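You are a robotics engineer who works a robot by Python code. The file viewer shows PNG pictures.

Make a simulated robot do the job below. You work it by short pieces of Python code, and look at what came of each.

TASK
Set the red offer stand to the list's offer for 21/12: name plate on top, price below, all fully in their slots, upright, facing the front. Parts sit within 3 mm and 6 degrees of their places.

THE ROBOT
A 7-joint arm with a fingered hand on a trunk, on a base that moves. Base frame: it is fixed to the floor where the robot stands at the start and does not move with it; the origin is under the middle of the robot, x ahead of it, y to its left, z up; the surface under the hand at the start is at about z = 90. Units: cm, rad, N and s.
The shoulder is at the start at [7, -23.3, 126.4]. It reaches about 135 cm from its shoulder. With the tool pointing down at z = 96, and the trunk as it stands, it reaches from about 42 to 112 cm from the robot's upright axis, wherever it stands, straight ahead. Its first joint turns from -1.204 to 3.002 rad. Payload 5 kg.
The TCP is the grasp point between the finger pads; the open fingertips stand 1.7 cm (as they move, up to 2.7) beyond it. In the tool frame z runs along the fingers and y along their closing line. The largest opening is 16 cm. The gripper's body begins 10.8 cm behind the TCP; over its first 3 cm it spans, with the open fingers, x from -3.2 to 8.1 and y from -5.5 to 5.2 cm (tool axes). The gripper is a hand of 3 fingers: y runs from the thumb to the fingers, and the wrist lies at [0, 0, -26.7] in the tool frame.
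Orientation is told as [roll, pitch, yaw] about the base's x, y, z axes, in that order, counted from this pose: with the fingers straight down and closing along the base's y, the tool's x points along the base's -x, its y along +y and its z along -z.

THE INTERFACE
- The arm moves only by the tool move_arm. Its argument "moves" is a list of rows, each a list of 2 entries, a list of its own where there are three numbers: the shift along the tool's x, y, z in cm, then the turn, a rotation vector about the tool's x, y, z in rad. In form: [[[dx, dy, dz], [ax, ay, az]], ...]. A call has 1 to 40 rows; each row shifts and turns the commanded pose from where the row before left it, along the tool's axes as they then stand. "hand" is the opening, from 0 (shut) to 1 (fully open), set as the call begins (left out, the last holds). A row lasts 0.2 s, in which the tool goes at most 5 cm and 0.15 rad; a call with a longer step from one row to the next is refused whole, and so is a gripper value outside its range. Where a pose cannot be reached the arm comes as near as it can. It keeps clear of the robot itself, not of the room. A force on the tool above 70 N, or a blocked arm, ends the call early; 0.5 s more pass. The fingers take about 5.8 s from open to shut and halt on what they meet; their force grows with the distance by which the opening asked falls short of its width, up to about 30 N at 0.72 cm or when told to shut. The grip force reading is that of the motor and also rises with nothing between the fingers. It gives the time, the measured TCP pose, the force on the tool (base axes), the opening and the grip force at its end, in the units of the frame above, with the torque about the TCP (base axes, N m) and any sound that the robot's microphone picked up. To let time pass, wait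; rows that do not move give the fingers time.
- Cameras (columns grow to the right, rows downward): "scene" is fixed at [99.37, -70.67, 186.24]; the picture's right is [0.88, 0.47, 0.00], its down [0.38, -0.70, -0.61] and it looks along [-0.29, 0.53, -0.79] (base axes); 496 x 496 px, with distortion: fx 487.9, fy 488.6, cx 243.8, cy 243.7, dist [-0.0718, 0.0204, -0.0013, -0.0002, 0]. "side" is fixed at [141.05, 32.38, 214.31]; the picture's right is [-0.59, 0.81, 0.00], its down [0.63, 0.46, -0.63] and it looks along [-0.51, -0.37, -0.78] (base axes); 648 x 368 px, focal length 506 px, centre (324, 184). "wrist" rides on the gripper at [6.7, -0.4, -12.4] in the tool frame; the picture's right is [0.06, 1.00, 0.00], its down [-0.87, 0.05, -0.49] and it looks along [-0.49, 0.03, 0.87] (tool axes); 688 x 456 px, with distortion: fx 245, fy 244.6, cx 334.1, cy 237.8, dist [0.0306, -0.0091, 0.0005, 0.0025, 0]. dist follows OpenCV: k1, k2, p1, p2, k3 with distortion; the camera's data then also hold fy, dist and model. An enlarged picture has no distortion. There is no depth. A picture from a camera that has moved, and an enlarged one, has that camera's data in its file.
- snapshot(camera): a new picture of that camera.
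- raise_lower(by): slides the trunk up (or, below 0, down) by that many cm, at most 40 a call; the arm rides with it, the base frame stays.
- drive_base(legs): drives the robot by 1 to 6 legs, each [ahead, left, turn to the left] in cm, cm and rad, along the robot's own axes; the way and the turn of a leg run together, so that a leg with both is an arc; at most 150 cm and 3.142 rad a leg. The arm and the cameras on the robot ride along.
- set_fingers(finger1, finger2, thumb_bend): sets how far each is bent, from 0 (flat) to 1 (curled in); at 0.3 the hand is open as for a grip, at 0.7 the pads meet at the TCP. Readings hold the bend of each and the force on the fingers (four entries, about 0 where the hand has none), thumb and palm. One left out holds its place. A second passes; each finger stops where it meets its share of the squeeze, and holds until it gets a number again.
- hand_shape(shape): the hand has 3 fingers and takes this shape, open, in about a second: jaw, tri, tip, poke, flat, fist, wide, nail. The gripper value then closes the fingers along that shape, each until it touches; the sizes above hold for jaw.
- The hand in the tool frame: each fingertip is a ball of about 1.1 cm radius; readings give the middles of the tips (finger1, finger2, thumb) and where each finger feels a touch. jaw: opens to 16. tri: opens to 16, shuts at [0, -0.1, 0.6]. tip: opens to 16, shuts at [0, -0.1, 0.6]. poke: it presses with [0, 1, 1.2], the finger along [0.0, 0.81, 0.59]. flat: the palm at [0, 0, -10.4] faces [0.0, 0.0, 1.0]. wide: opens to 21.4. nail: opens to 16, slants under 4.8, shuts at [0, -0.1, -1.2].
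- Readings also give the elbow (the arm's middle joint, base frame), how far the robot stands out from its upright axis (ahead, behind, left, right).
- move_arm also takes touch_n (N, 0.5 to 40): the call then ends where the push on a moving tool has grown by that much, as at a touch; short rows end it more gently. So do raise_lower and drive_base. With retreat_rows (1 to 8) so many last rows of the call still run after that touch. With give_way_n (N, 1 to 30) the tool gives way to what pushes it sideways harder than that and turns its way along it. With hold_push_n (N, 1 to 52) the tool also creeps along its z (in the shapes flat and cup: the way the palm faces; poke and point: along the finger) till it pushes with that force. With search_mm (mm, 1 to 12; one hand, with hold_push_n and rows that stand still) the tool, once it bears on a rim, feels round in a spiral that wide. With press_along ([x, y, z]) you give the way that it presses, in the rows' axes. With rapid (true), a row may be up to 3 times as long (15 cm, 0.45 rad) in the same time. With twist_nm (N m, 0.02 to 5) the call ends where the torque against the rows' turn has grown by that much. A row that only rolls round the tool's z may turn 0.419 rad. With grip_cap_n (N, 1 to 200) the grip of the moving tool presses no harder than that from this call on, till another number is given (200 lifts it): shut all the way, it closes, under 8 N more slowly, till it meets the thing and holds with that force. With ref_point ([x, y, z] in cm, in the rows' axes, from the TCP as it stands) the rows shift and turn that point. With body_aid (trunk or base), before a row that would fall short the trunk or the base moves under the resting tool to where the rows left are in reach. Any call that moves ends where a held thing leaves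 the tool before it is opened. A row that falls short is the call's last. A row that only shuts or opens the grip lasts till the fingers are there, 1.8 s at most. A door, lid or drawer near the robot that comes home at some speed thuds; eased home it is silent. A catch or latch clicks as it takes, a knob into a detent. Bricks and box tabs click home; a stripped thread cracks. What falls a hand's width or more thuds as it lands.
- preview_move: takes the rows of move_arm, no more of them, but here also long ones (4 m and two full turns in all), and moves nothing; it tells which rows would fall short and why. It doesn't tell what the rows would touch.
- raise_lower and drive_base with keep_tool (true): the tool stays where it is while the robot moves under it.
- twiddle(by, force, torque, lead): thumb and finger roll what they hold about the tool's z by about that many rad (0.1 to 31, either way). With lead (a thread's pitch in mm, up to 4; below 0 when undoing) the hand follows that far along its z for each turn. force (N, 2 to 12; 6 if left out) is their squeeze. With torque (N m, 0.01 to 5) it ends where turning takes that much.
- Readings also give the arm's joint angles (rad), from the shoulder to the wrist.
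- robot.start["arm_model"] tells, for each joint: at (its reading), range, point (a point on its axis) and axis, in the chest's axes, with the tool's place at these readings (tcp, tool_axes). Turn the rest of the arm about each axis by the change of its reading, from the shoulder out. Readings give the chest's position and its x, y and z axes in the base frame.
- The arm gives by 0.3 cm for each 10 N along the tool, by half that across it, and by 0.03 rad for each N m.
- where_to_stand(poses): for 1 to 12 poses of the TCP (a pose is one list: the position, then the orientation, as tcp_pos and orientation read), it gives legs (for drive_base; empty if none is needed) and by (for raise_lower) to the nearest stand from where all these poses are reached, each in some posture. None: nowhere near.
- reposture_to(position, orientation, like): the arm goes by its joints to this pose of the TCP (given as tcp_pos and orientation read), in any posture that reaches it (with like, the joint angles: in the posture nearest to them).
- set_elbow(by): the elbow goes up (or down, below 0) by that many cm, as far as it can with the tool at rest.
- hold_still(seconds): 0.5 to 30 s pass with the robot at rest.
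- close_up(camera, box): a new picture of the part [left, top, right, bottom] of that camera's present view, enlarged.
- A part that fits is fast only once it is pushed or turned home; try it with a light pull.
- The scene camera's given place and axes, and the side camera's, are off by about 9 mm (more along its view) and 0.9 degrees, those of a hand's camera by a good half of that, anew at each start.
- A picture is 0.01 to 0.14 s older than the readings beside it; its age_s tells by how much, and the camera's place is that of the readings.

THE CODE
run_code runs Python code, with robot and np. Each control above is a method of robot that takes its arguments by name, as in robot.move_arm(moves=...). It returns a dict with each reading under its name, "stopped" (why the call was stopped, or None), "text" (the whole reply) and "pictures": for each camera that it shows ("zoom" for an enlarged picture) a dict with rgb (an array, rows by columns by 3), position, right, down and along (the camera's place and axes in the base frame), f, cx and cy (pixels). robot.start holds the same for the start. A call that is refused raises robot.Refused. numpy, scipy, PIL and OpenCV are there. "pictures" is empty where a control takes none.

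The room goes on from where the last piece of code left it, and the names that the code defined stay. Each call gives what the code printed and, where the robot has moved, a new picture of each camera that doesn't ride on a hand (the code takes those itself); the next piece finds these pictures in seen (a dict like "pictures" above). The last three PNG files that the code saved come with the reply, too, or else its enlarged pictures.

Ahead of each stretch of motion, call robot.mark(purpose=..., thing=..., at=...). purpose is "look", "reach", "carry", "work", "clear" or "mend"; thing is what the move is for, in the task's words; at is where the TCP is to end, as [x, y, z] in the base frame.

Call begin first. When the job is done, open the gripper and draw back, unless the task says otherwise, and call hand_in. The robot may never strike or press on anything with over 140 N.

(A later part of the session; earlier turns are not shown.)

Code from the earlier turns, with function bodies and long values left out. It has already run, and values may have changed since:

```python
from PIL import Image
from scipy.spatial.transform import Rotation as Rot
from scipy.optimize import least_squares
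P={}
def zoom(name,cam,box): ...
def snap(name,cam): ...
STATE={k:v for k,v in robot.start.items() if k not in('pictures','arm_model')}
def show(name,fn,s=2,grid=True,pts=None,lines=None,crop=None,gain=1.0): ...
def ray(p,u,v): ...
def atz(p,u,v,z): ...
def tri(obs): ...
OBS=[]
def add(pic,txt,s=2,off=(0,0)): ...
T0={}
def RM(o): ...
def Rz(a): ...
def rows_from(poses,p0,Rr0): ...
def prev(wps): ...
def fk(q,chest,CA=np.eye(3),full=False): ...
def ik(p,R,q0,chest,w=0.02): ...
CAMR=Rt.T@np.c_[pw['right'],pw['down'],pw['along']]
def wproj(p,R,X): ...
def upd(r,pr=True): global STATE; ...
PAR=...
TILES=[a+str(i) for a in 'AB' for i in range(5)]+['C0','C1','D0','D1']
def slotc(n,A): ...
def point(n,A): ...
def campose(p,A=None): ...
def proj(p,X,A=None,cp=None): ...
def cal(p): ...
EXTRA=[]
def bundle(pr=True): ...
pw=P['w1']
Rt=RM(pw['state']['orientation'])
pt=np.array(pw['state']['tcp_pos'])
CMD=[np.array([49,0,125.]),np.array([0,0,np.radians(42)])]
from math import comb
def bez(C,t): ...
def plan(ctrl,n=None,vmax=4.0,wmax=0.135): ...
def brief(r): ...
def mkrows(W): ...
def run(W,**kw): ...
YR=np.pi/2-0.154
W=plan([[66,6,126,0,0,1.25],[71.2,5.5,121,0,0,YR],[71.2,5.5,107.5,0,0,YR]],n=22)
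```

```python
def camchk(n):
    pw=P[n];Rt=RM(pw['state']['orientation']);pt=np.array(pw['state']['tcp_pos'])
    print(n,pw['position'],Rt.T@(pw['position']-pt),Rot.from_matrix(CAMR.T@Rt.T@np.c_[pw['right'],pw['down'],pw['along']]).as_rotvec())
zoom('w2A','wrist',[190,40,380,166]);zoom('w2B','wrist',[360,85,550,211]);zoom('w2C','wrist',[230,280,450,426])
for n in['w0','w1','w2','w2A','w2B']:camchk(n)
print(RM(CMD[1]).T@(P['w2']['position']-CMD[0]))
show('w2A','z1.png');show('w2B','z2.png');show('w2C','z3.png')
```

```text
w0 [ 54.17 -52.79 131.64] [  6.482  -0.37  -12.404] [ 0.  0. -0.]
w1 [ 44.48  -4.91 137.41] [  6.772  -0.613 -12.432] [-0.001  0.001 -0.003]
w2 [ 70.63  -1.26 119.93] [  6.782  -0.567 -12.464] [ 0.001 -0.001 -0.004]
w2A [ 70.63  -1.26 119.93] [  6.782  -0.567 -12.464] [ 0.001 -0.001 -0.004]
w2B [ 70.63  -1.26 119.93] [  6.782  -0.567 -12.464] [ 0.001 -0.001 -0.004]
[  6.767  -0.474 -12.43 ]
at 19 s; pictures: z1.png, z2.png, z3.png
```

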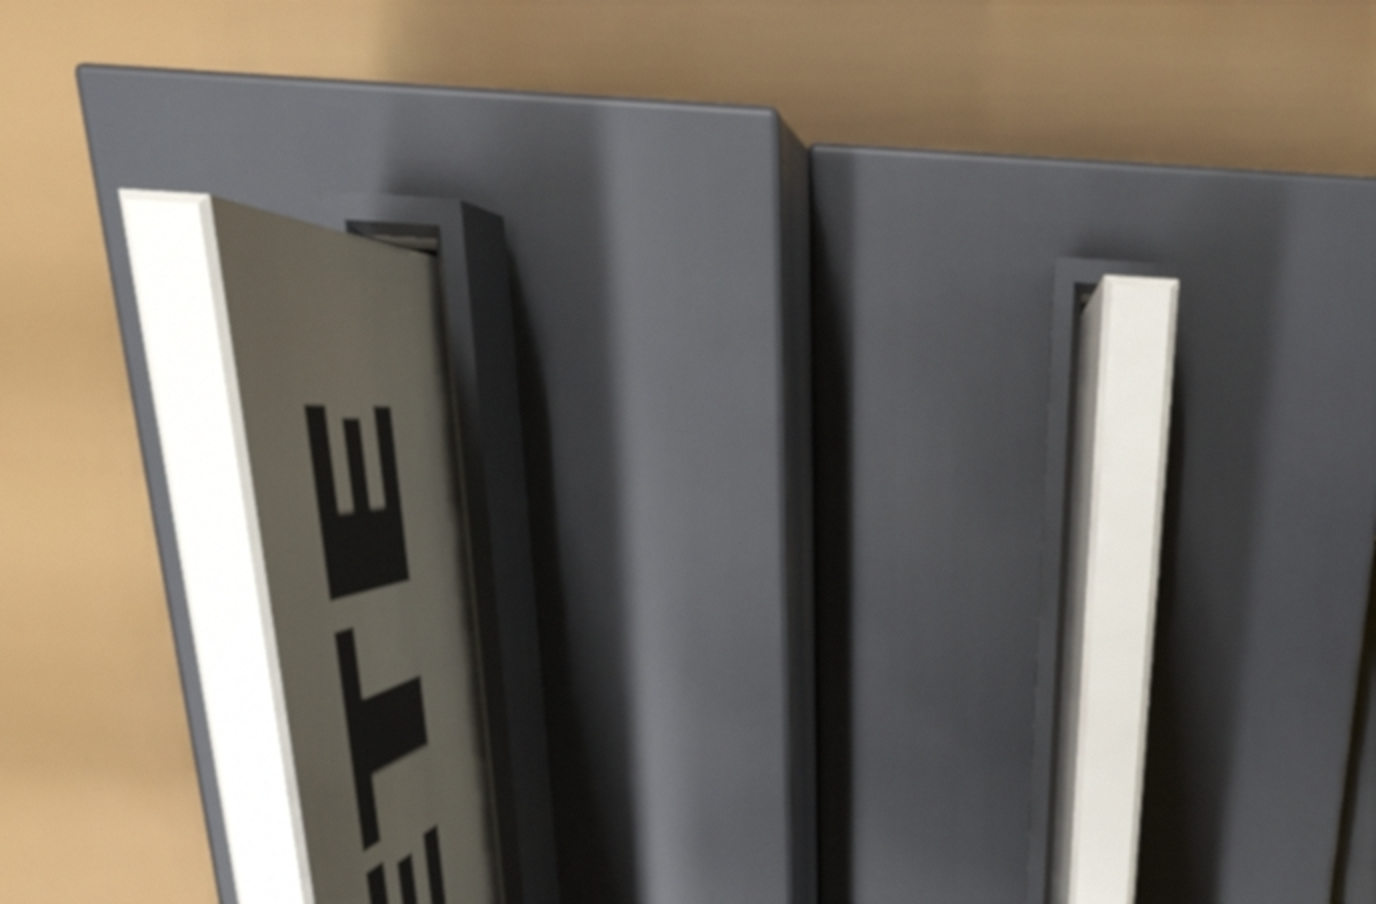

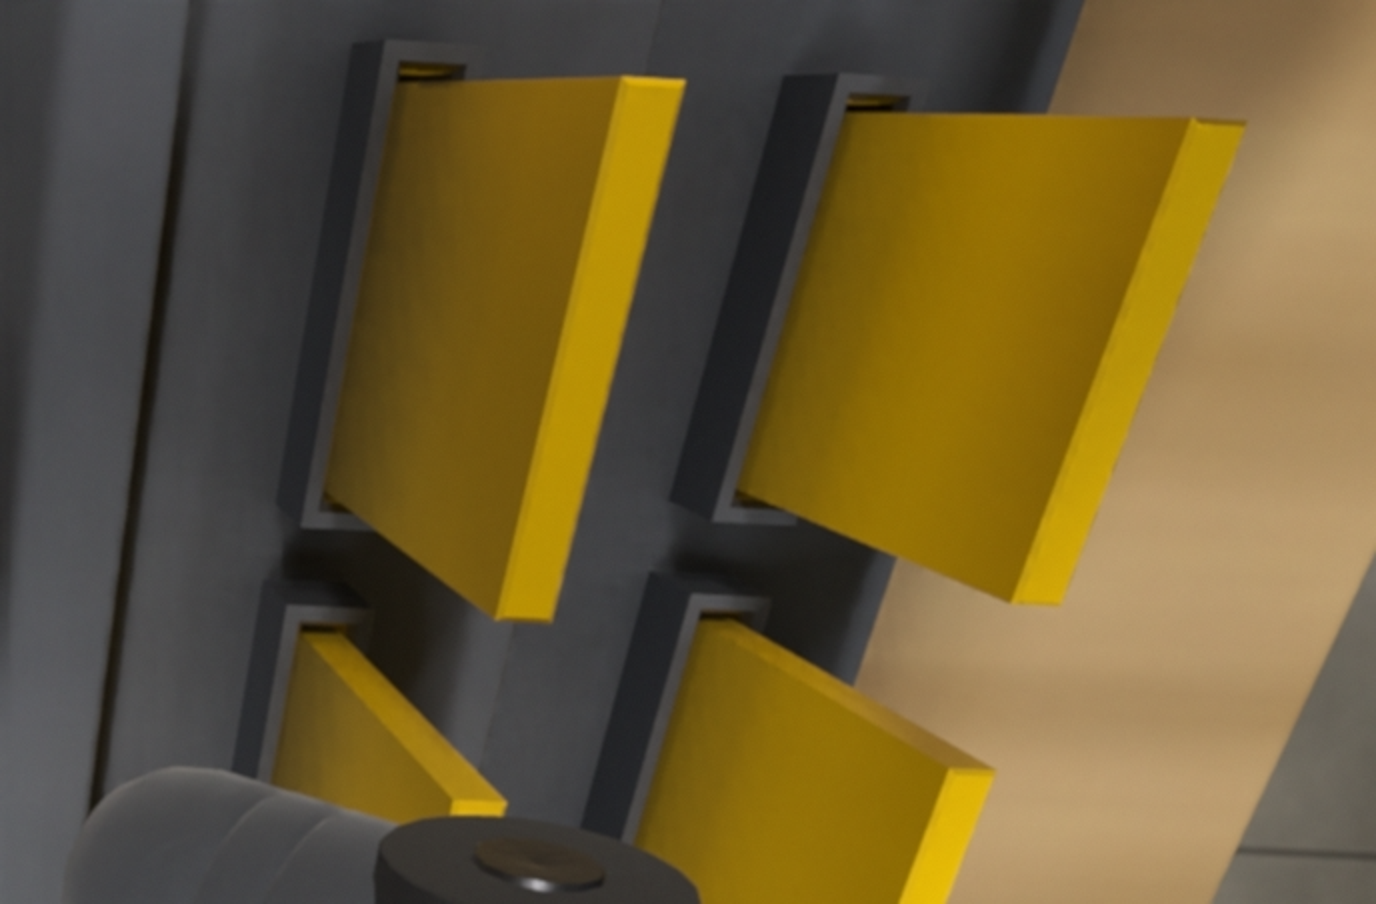

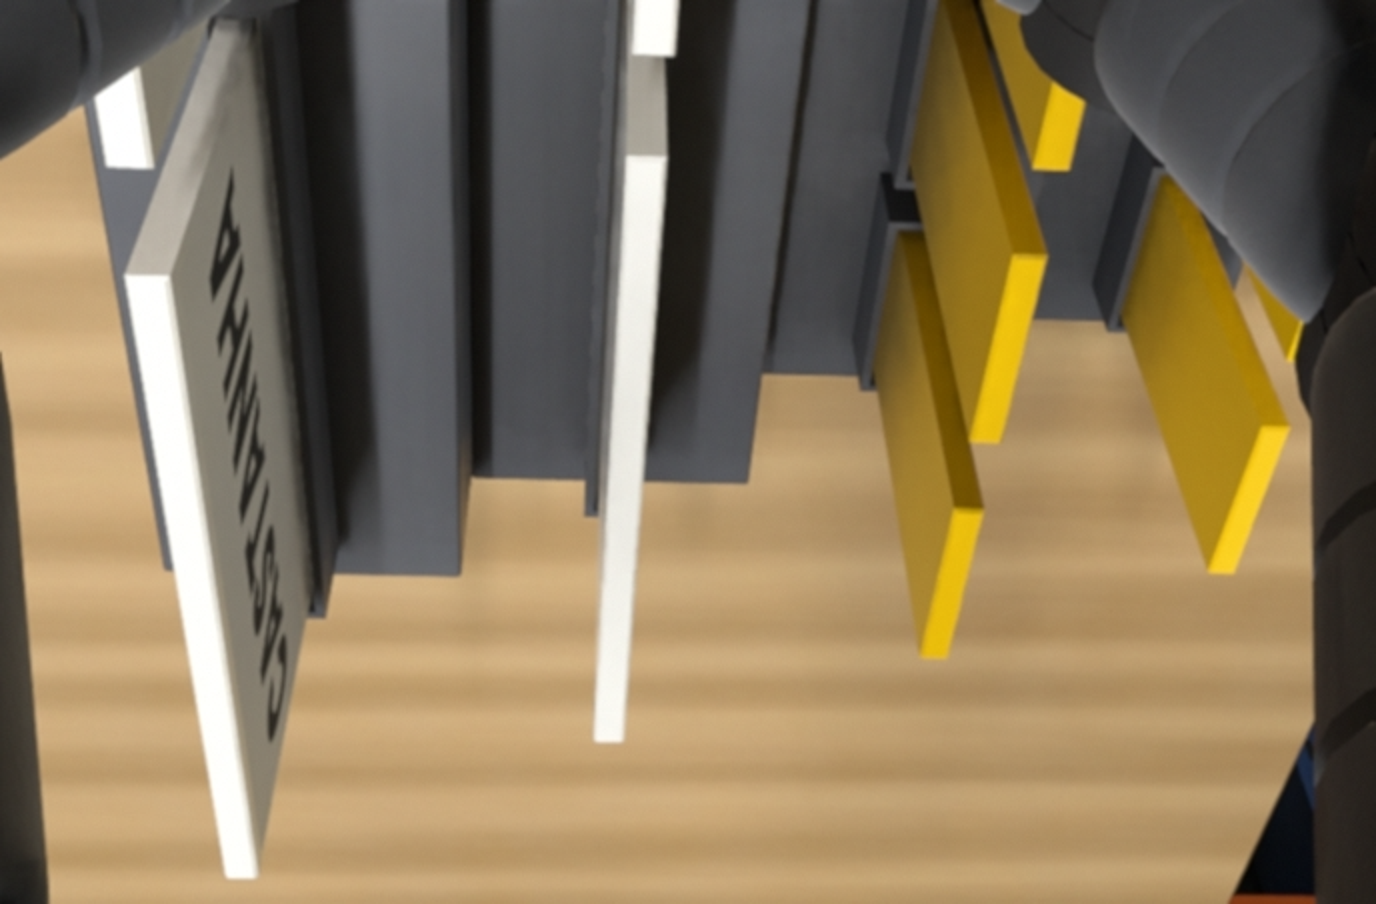

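```python
add('w2A','D0 fl 118 188 bl 210 194; C0 fl 1104 275 bl 1179 279; X rtl 76 64; sC0 fl 1056 257')
add('w2B','B0 fl 622 75 bl 686 79 fr 498 620 br 553 622; A0 fl 1193 118 bl 1246 122 fr 1014 603 br 1061 605; A1 fl 949 769 bl 994 770; B1 fl 453 800 bl 506 801; sB0 fl 385 40 fl0 353 45')
add('w2C','C0 fr 633 54 br 675 56; C1 fl 626 155 bl 666 156 fr 594 741 br 623 742; D0 fr 106 167 br 153 169; D1 fl 125 274 bl 169 276 fr 225 878 br 257 878; B2 fr 1034 170 br 1071 171; B3 fl 1013 254 bl 1047 255 fr 971 442 br 1001 443; B4 fl 954 509 bl 983 510 fr 921 657 br 948 658; A3 fl 1260 426 bl 1289 427 fr 1209 573 br 1235 574')
import inspect
TS=np.array([.08,.08,.08,.002,.002,.002])
def bundle(pr=True,keysout=None):
    for o in OBS:
        p=P[o[0]]
        if p['cam']=='wrist': PAR.setdefault('t_%.1f'%p['state']['time'],np.zeros(6))
    obs=[o for o in OBS if (o[1] in PAR or o[1][0] not in 'sX')]
    keys=list(PAR);sz=np.cumsum([0]+[len(PAR[k]) for k in keys])
    un=lambda x:{k:x[sz[i]:sz[i+1]] for i,k in enumerate(keys)}
    pics=sorted(set(o[0] for o in obs));grp={k:[o for o in obs if o[0]==k] for k in pics};nm=set(o[1] for o in obs)
    uv={k:np.array([o[2:4] for o in grp[k]]) for k in pics}
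    def f(x):
        A=un(x);X={n:point(n,A) for n in nm}
        r=[((proj(P[k],np.array([X[o[1]] for o in grp[k]]),A)-uv[k])/0.6).ravel() for k in pics]
        r+=[A['c_scene']/[.6,.6,.9,.01,.01,.01],A['c_side']/[.6,.6,.9,.01,.01,.01],A['c_wrist']/[.3,.3,.5,.006,.006,.006]]
        r+=[A[k]/TS for k in keys if k.startswith('t_')]
        r+=[g(A) for g in EXTRA]
        return np.concatenate(r)
    s=least_squares(f,np.concatenate([PAR[k] for k in keys]),loss='soft_l1',f_scale=2.5,x_scale='jac',max_nfev=40)
    PAR.update({k:v.copy() for k,v in un(s.x).items()})
    sd=un(np.sqrt(np.diag(np.linalg.pinv(s.jac.T@s.jac))))
    out=[]
    for k in pics:
        e=np.array([proj(P[k],point(o[1],PAR))-o[2:4] for o in grp[k]]);n=np.linalg.norm(e,axis=1)
        out.append('%s %.2f %s'%(k,np.sqrt((n**2).mean()),[(o[1],round(float(a),1)) for o,a in zip(grp[k],n) if a>2.5] or ''))
    print('; '.join(out))
    for k in keys:
        if k[:2] in('c_','t_') or k in('st','sl','sd','sN','tile','rz','A0','A1','A3','B3','C0','X.easel'): print(k,PAR[k],sd[k])
    return sd
EXTRA.append(lambda A:np.array([(A['tile'][2]-16)/0.03]))
sd=bundle()
zoom('w2D','wrist',[250,170,430,290])
def sph(p,X,r):
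    o,C=campose(p);d=X-o;D=np.linalg.norm(d);d=d/D;a=np.cross(d,C[:,0]);a/=np.linalg.norm(a);b=np.cross(d,a);t=np.linspace(0,2*np.pi,40)
    k=r/np.sqrt(1-(r/D)**2)
    return proj(p,X+k*(np.outer(np.cos(t),a)+np.outer(np.sin(t),b)))
def tips(s): return [np.array(s['tcp_pos'])+RM(s['orientation'])@f for f in s['fingertips']]
show('w2D','z1.png',lines=[sph(P['w2D'],X,1.1) for X in tips(STATE)],gain=1.4)
zoom('s2','scene',[240,95,335,190]);show('s2','z2.png',lines=[sph(P['s2'],X,1.1) for X in tips(STATE)],gain=1.4)
```

```text
scA 1.12 [('d1.fl', 2.6)]; scB 0.87 ; scC 0.73 ; scD 0.71 ; scE 0.55 ; scF 1.14 ; siA 0.51 ; siB 0.61 ; siC 0.54 ; siD 0.50 ; siE 0.96 ; siF 0.45 ; w0A 1.22 ; w0B 0.86 ; w1A 0.97 ; w1B 0.67 ; w1C 0.57 ; w2A 1.21 ; w2B 0.77 ; w2C 47.10 [('A3.fl', 129.0), ('A3.bl', 129.3), ('A3.fr', 110.0), ('A3.br', 110.5)]
c_scene [ 0.866 -0.11   1.328 -0.006  0.009  0.013] [0.232 0.242 0.322 0.001 0.002 0.002]
c_side [ 0.435 -0.017  0.843 -0.001 -0.01  -0.008] [0.288 0.293 0.334 0.001 0.002 0.002]
c_wrist [-0.314  0.005 -0.511  0.001 -0.001  0.01 ] [0.101 0.19  0.32  0.001 0.002 0.002]
st [ 89.612 -36.936  93.801  -0.318] [0.143 0.16  0.36  0.002]
sl [ 5.879  1.43  16.839  1.93 ] [0.012 0.007 0.029 0.019]
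sd [-10.473  -4.201   4.198] [0.017 0.012 0.012]
sN [-7.779 -2.988  7.074] [0.018 0.01  0.021]
tile [ 4.993  0.572 15.995] [0.009 0.004 0.024]
rz [ 99.734 101.711 103.173 105.663] [0.364 0.361 0.359 0.358]
X.easel [64.628 -8.033 90.734] [0.117 0.122 0.367]
A0 [56.883  2.583 -0.148] [0.11  0.11  0.003]
A1 [57.962  9.481 -0.152] [0.116 0.114 0.004]
A3 [60.175 23.366 -0.154] [0.134 0.124 0.006]
B3 [66.774 22.269 -0.153] [0.134 0.13  0.004]
C0 [71.054  5.452 -0.153] [0.118 0.128 0.002]
t_0.0 [-0.032 -0.01   0.022 -0.    -0.    -0.001] [0.076 0.074 0.064 0.001 0.001 0.001]
t_14.5 [ 0.035  0.01  -0.027  0.    -0.001  0.001] [0.064 0.068 0.061 0.001 0.001 0.001]
t_19.1 [-0.023 -0.    -0.007  0.     0.001  0.001] [0.074 0.07  0.06  0.001 0.001 0.001]
at 19 s; pictures: z1.png, z2.png
```

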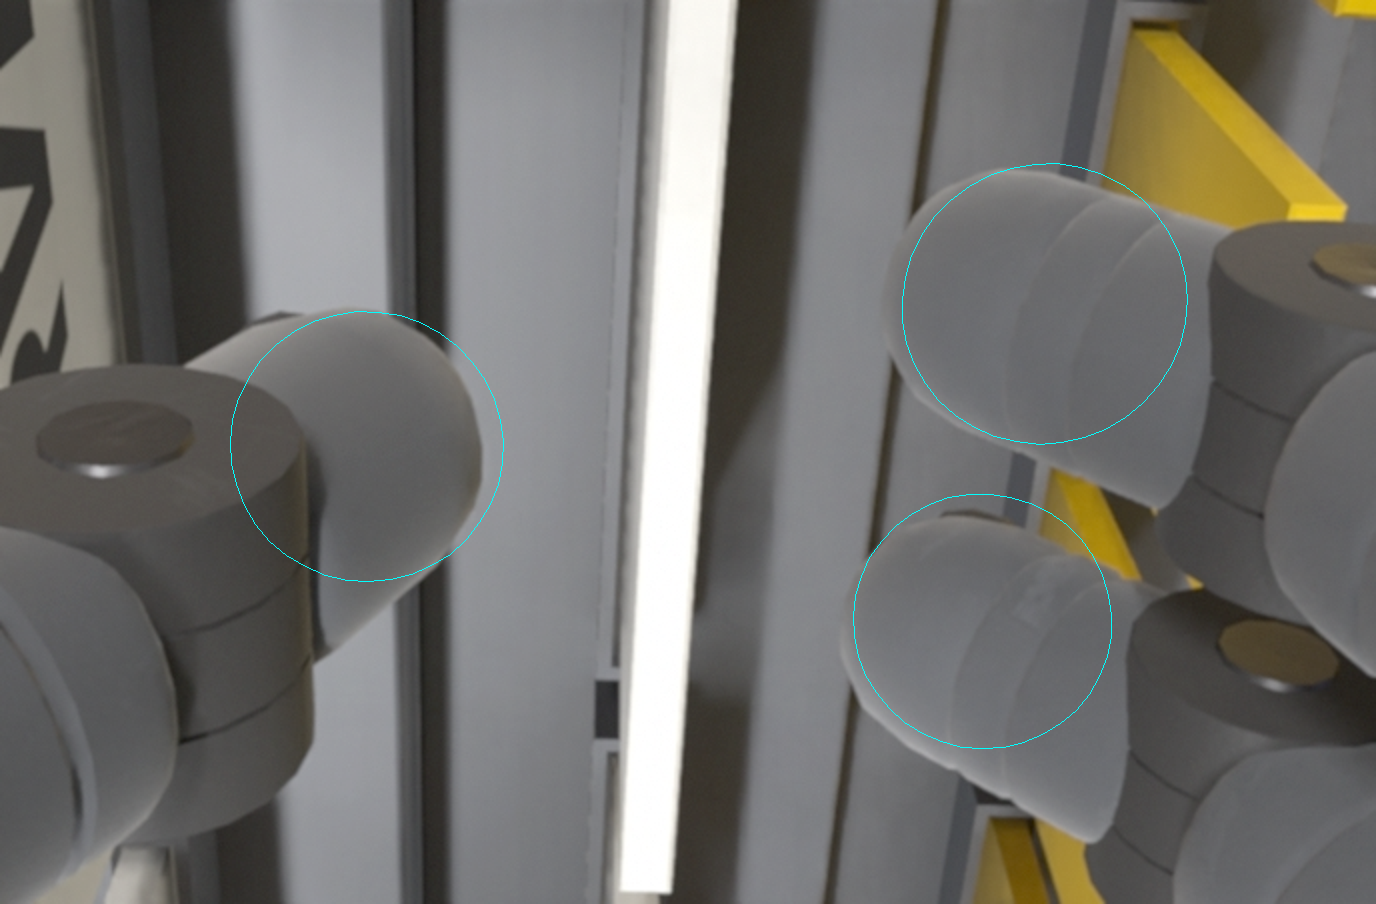

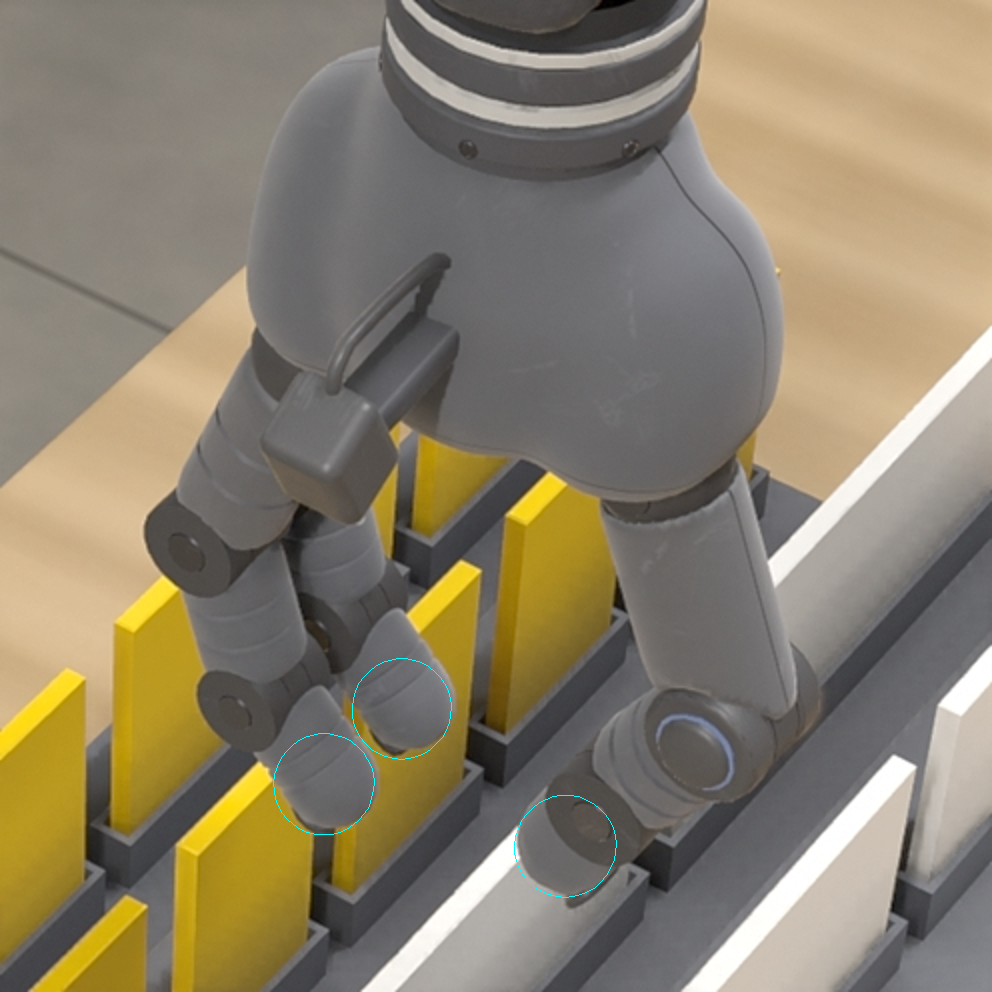

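```python
OBS[:]=[(o[0],o[1].replace('A3','A4'),o[2],o[3]) if o[0]=='w2C' else o for o in OBS]
sd=bundle()
def totool(X,s=None):
    s=s or STATE;return RM(s['orientation']).T@(X-np.array(s['tcp_pos']))
for nm,a,b in [('th dist',('w2D',115,438),('s2',590,818)),('th mid',('w2',350,528),('s2',697,752)),('f dist',('w2',866,413),('s2',230,711)),('f mid',('w2',1023,491),('s2',187,551))]:
    X,e=tri([(cal(P[k[0]]),k[1]/2,k[2]/2) for k in(a,b)]);print(nm,totool(X),e)
zoom('siG','side',[365,150,430,200]);show('siG','z1.png',gain=1.4)
zoom('scG','scene',[160,140,240,220]);show('scG','z2.png',gain=1.2)
```

```text
scA 1.12 [('d1.fl', 2.6)]; scB 0.87 ; scC 0.72 ; scD 0.69 ; scE 0.52 ; scF 0.52 ; siA 0.51 ; siB 0.61 ; siC 0.55 ; siD 0.49 ; siE 0.60 ; siF 0.46 ; w0A 1.22 ; w0B 0.87 ; w1A 0.99 ; w1B 0.59 ; w1C 0.57 ; w2A 1.19 ; w2B 0.69 ; w2C 0.64 
c_scene [ 0.907 -0.149  1.299 -0.006  0.009  0.013] [0.232 0.242 0.322 0.001 0.002 0.002]
c_side [ 0.409  0.021  0.846 -0.001 -0.01  -0.008] [0.287 0.293 0.335 0.001 0.002 0.002]
c_wrist [-0.312 -0.004 -0.524  0.001 -0.001  0.01 ] [0.101 0.19  0.32  0.001 0.002 0.002]
st [ 89.609 -36.948  93.815  -0.318] [0.143 0.16  0.361 0.002]
sl [ 5.88   1.43  16.838  1.931] [0.012 0.007 0.029 0.019]
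sd [-10.473  -4.201   4.199] [0.017 0.012 0.012]
sN [-7.78  -2.986  7.074] [0.018 0.01  0.021]
tile [ 4.991  0.572 15.994] [0.009 0.004 0.024]
rz [ 99.737 101.722 103.184 105.675] [0.364 0.362 0.36  0.358]
X.easel [64.624 -8.048 90.749] [0.117 0.122 0.367]
A0 [56.88   2.583 -0.149] [0.11  0.11  0.003]
A1 [57.962  9.477 -0.152] [0.116 0.114 0.004]
A3 [60.099 23.297 -0.154] [0.133 0.124 0.005]
B3 [66.785 22.258 -0.153] [0.134 0.13  0.004]
C0 [71.056  5.441 -0.153] [0.118 0.128 0.002]
t_0.0 [-0.035 -0.004  0.014 -0.    -0.    -0.001] [0.076 0.074 0.064 0.001 0.001 0.001]
t_14.5 [ 0.04   0.003 -0.018  0.    -0.001  0.001] [0.064 0.068 0.061 0.001 0.001 0.001]
t_19.1 [-0.026  0.001 -0.009  0.     0.001  0.001] [0.074 0.07  0.06  0.001 0.001 0.001]
th dist [ 1.399 -3.999 -2.241] [np.float64(0.0010249420127870158), np.float64(0.001024942012794623)]
th mid [ 1.555 -6.314 -5.626] [np.float64(0.004139946420074686), np.float64(0.004139946420059292)]
f dist [ 2.653  4.337 -1.484] [np.float64(0.03126232793402928), np.float64(0.03126232793400615)]
f mid [ 2.934  5.448 -5.65 ] [np.float64(0.028221480983791708), np.float64(0.028221480983800718)]
at 19 s; pictures: z1.png, z2.png
```

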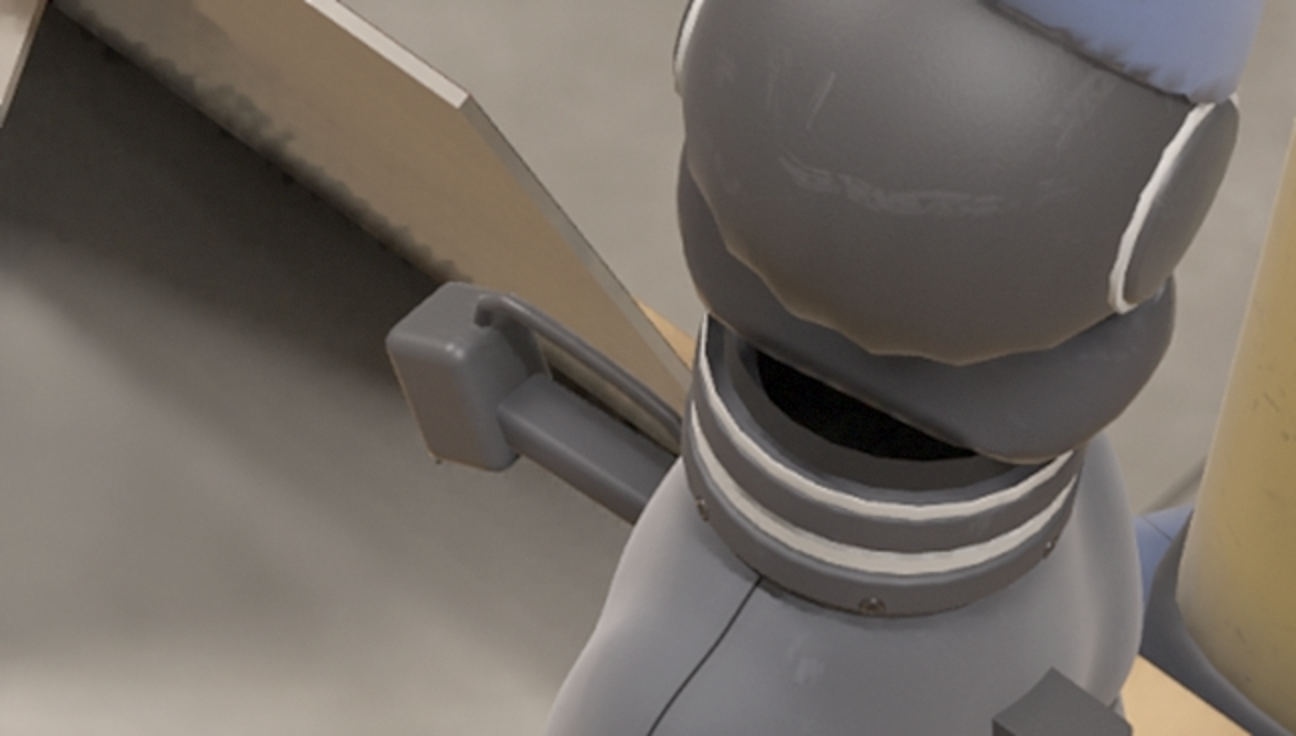

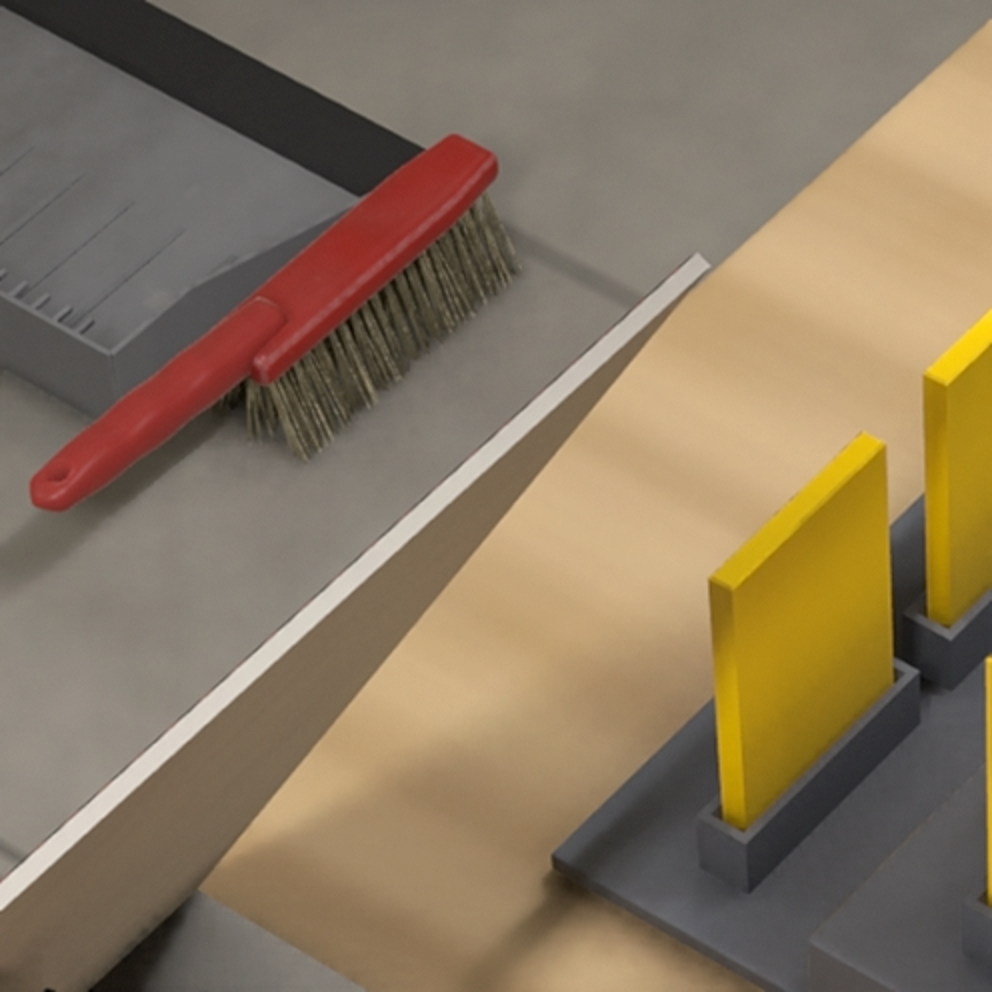

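```python
EAS,e=tri([(cal(P['scG']),711/2,266/2),(cal(P['siG']),458/2,108/2)]);print('easel corner',EAS,e)
def still(n): return [np.r_[CMD[0],CMD[1]]]*n
def line(p,o=None,n=None,vmax=1.5):
    o=CMD[1] if o is None else o
    return plan([np.r_[p,o]],n=n,vmax=vmax)
YR=np.pi/2-0.152
robot.mark(purpose='reach',thing='name plate PANETONE',at=[71.02,5.43,102.65])
r=run(line([71.02,5.43,102.65],[0,0,YR],vmax=1.0),hand=0.12,touch_n=5)
if r['stopped'] is None:
    r=run(still(6),hand=0.0,grip_cap_n=20)
snap('w3','wrist');show('w3','z1.png')
zoom('s3','scene',[240,120,345,225]);show('s3','z2.png')
```

```text
easel corner [ 61.449  -7.525 116.71 ] [np.float64(0.00562472872787718), np.float64(0.005624728727862118)]
t 21.7 stopped None | tcp [70.98, 5.47, 102.68] [0.005, -0.001, 1.414] | cmd [ 71.02   5.43 102.65] [0.    0.    1.419]
  F [0.2, 0.7, -1.0] M [0.02, 0.0, -0.02] open 1.94 grip 0.0 [0.1, 0.1, 0.0, 0.0, 0.1, 0.1] [[1.55, 1.98, 0.63], [-1.49, 2.03, 0.53], [-0.05, -2.1, 0.47]]
  q [2.004, 0.176, -2.155, 1.82, -0.986, 0.295, 0.19] chest [0.55, -0.24, 138.46]
   {"joints allow a turn about the tool's z of": [2.967, -3.316]}
t 23.9 stopped None | tcp [70.97, 5.48, 102.63] [0.005, -0.002, 1.414] | cmd [ 71.02   5.43 102.65] [0.    0.    1.419]
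  F [0.2, 0.1, 0.0] M [0.01, 0.05, 0.0] open 0.43 grip 19.4 [9.2, 9.3, 0.1, 0.1, 18.1, 0.1] [[1.53, 1.21, 0.46], [-1.51, 1.19, 0.55], [0.05, -1.16, 0.35]]
  q [2.002, 0.176, -2.155, 1.822, -0.986, 0.295, 0.192] chest [0.55, -0.24, 138.46]
   {'mean force': [-0.05, 0.0, 0.41], 'touch': [[1.54, 0.41, 0.47], [-1.49, 0.44, 0.56], [0.1, -0.26, 0.42]], "joints allow a turn about the tool's z of": [2.967, -3.316]}
at 24 s; pictures: scene, side, z1.png, z2.png
```

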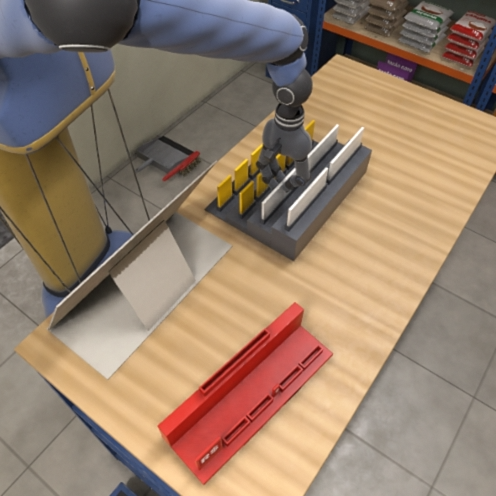

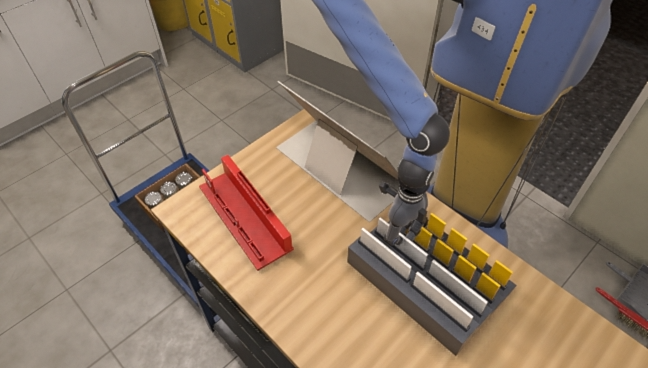

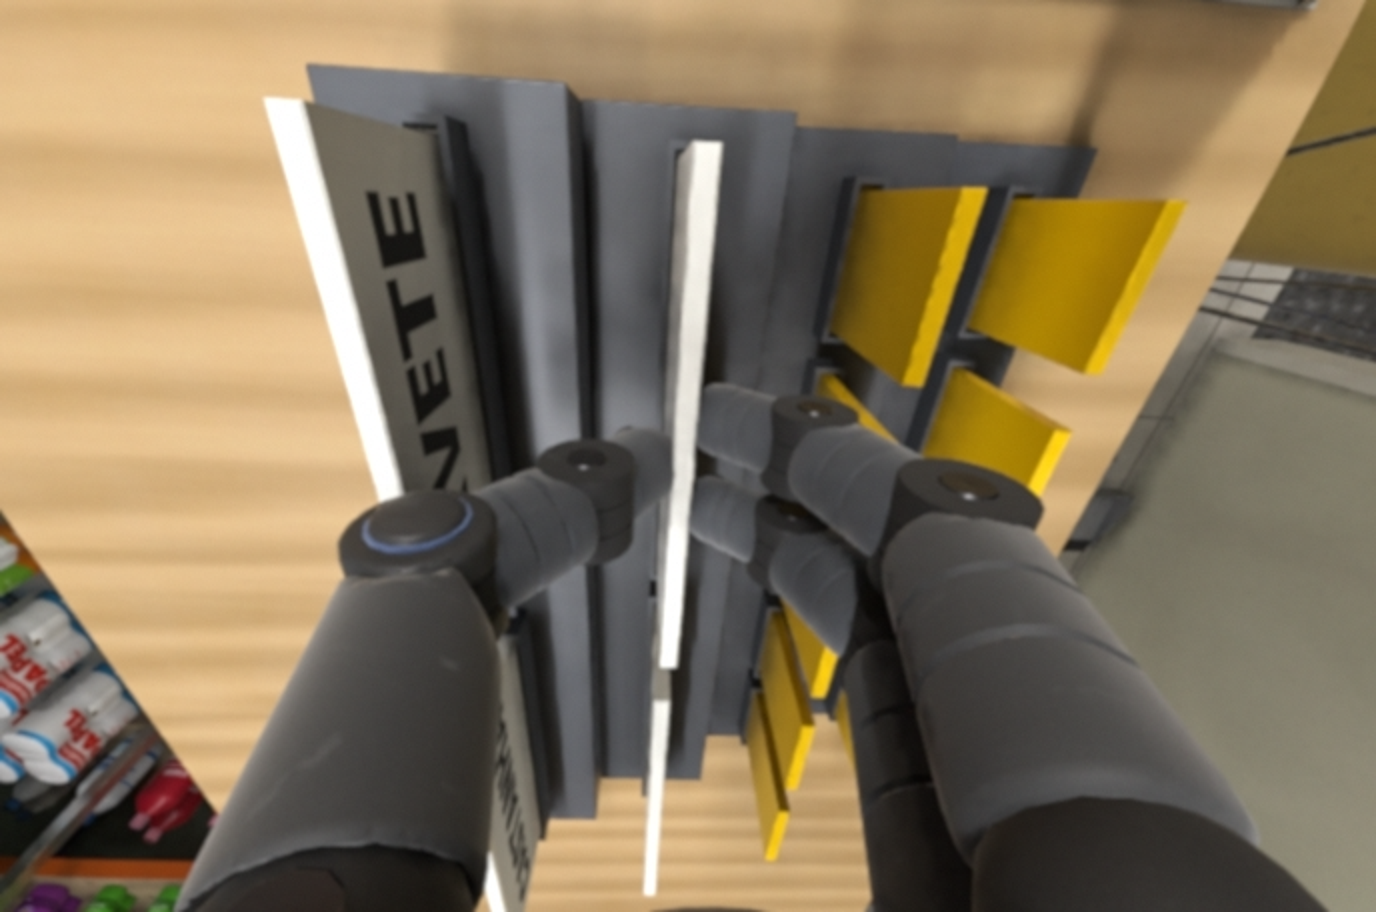

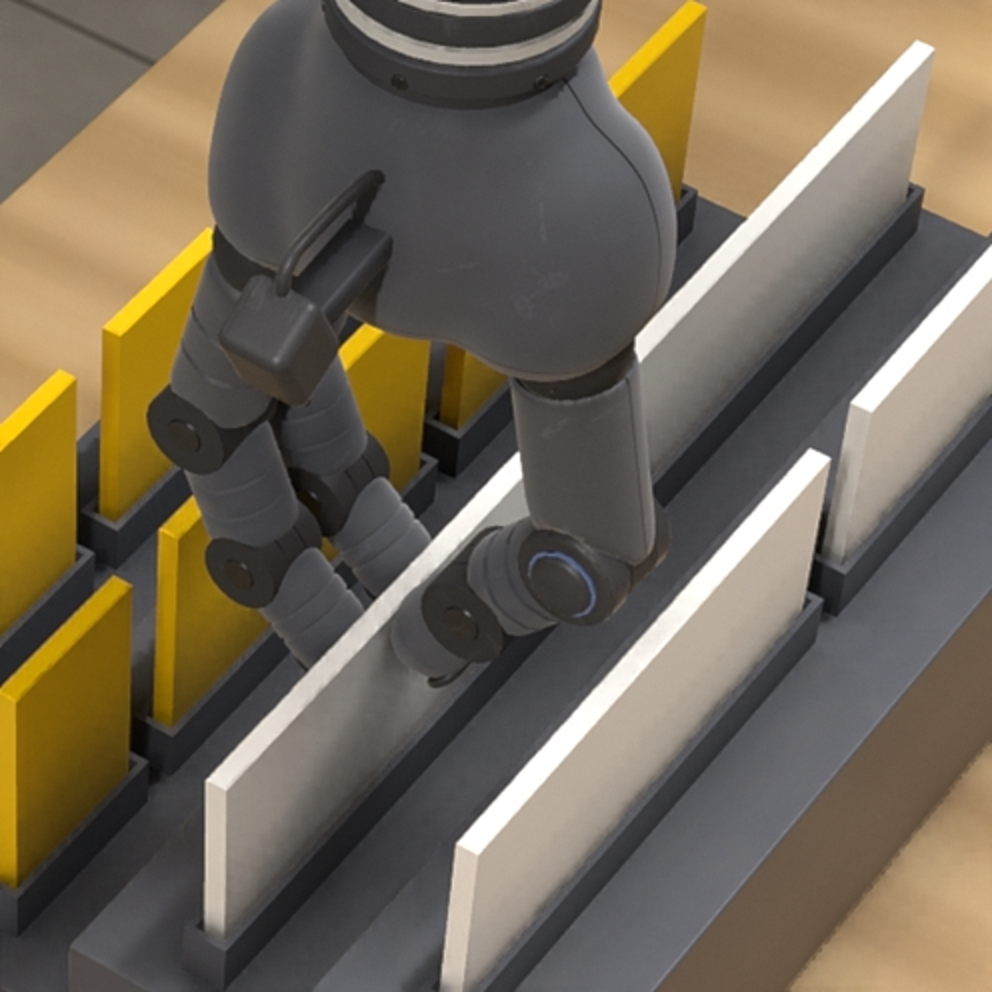

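```python
print('easel corner in first picture',proj(P['scD'],EAS)*2,'(seen 162,62)')
snap('sc3','scene');snap('si3','side')
a=P['sc0']['rgb'].astype(float);b=P['sc3']['rgb'].astype(float)
Image.fromarray(np.clip(np.abs(a-b*a[380:,250:].mean()/b[380:,250:].mean())*4,0,255).astype(np.uint8)).resize((992,992)).save('z1.png')
EAS2,e=tri([(cal(P['sc3']),49,329),(cal(P['si3']),278,83)]);print(EAS2,e)
print('bottom corner',atz(cal(P['w1']),653/2,215/2,91))
zoom('w3A','wrist',[310,50,390,103]);zoom('w3B','wrist',[295,305,375,358]);zoom('w3C','wrist',[400,80,610,220])
Image.fromarray(np.hstack([P['w3A']['rgb'],P['w3B']['rgb']])).save('z2.png');show('w3C','z3.png')
print({n:slotc(n,PAR) for n in['N','d1','d2','d3','d4']})
```

```text
easel corner in first picture [163.368  60.92 ] (seen 162,62)
[ 53.001 -51.435 112.916] [np.float64(0.7947743705833186), np.float64(0.7947743705833173)]
bottom corner [45.929 -5.17  91.   ]
{'N': array([ 81.286, -37.353, 100.89 ]), 'd1': array([ 86.336, -46.896,  93.815]), 'd2': array([ 88.296, -40.938,  93.815]), 'd3': array([ 90.921, -32.96 ,  93.815]), 'd4': array([ 92.882, -27.   ,  93.815])}
at 24 s; pictures: z1.png, z2.png, z3.png
```

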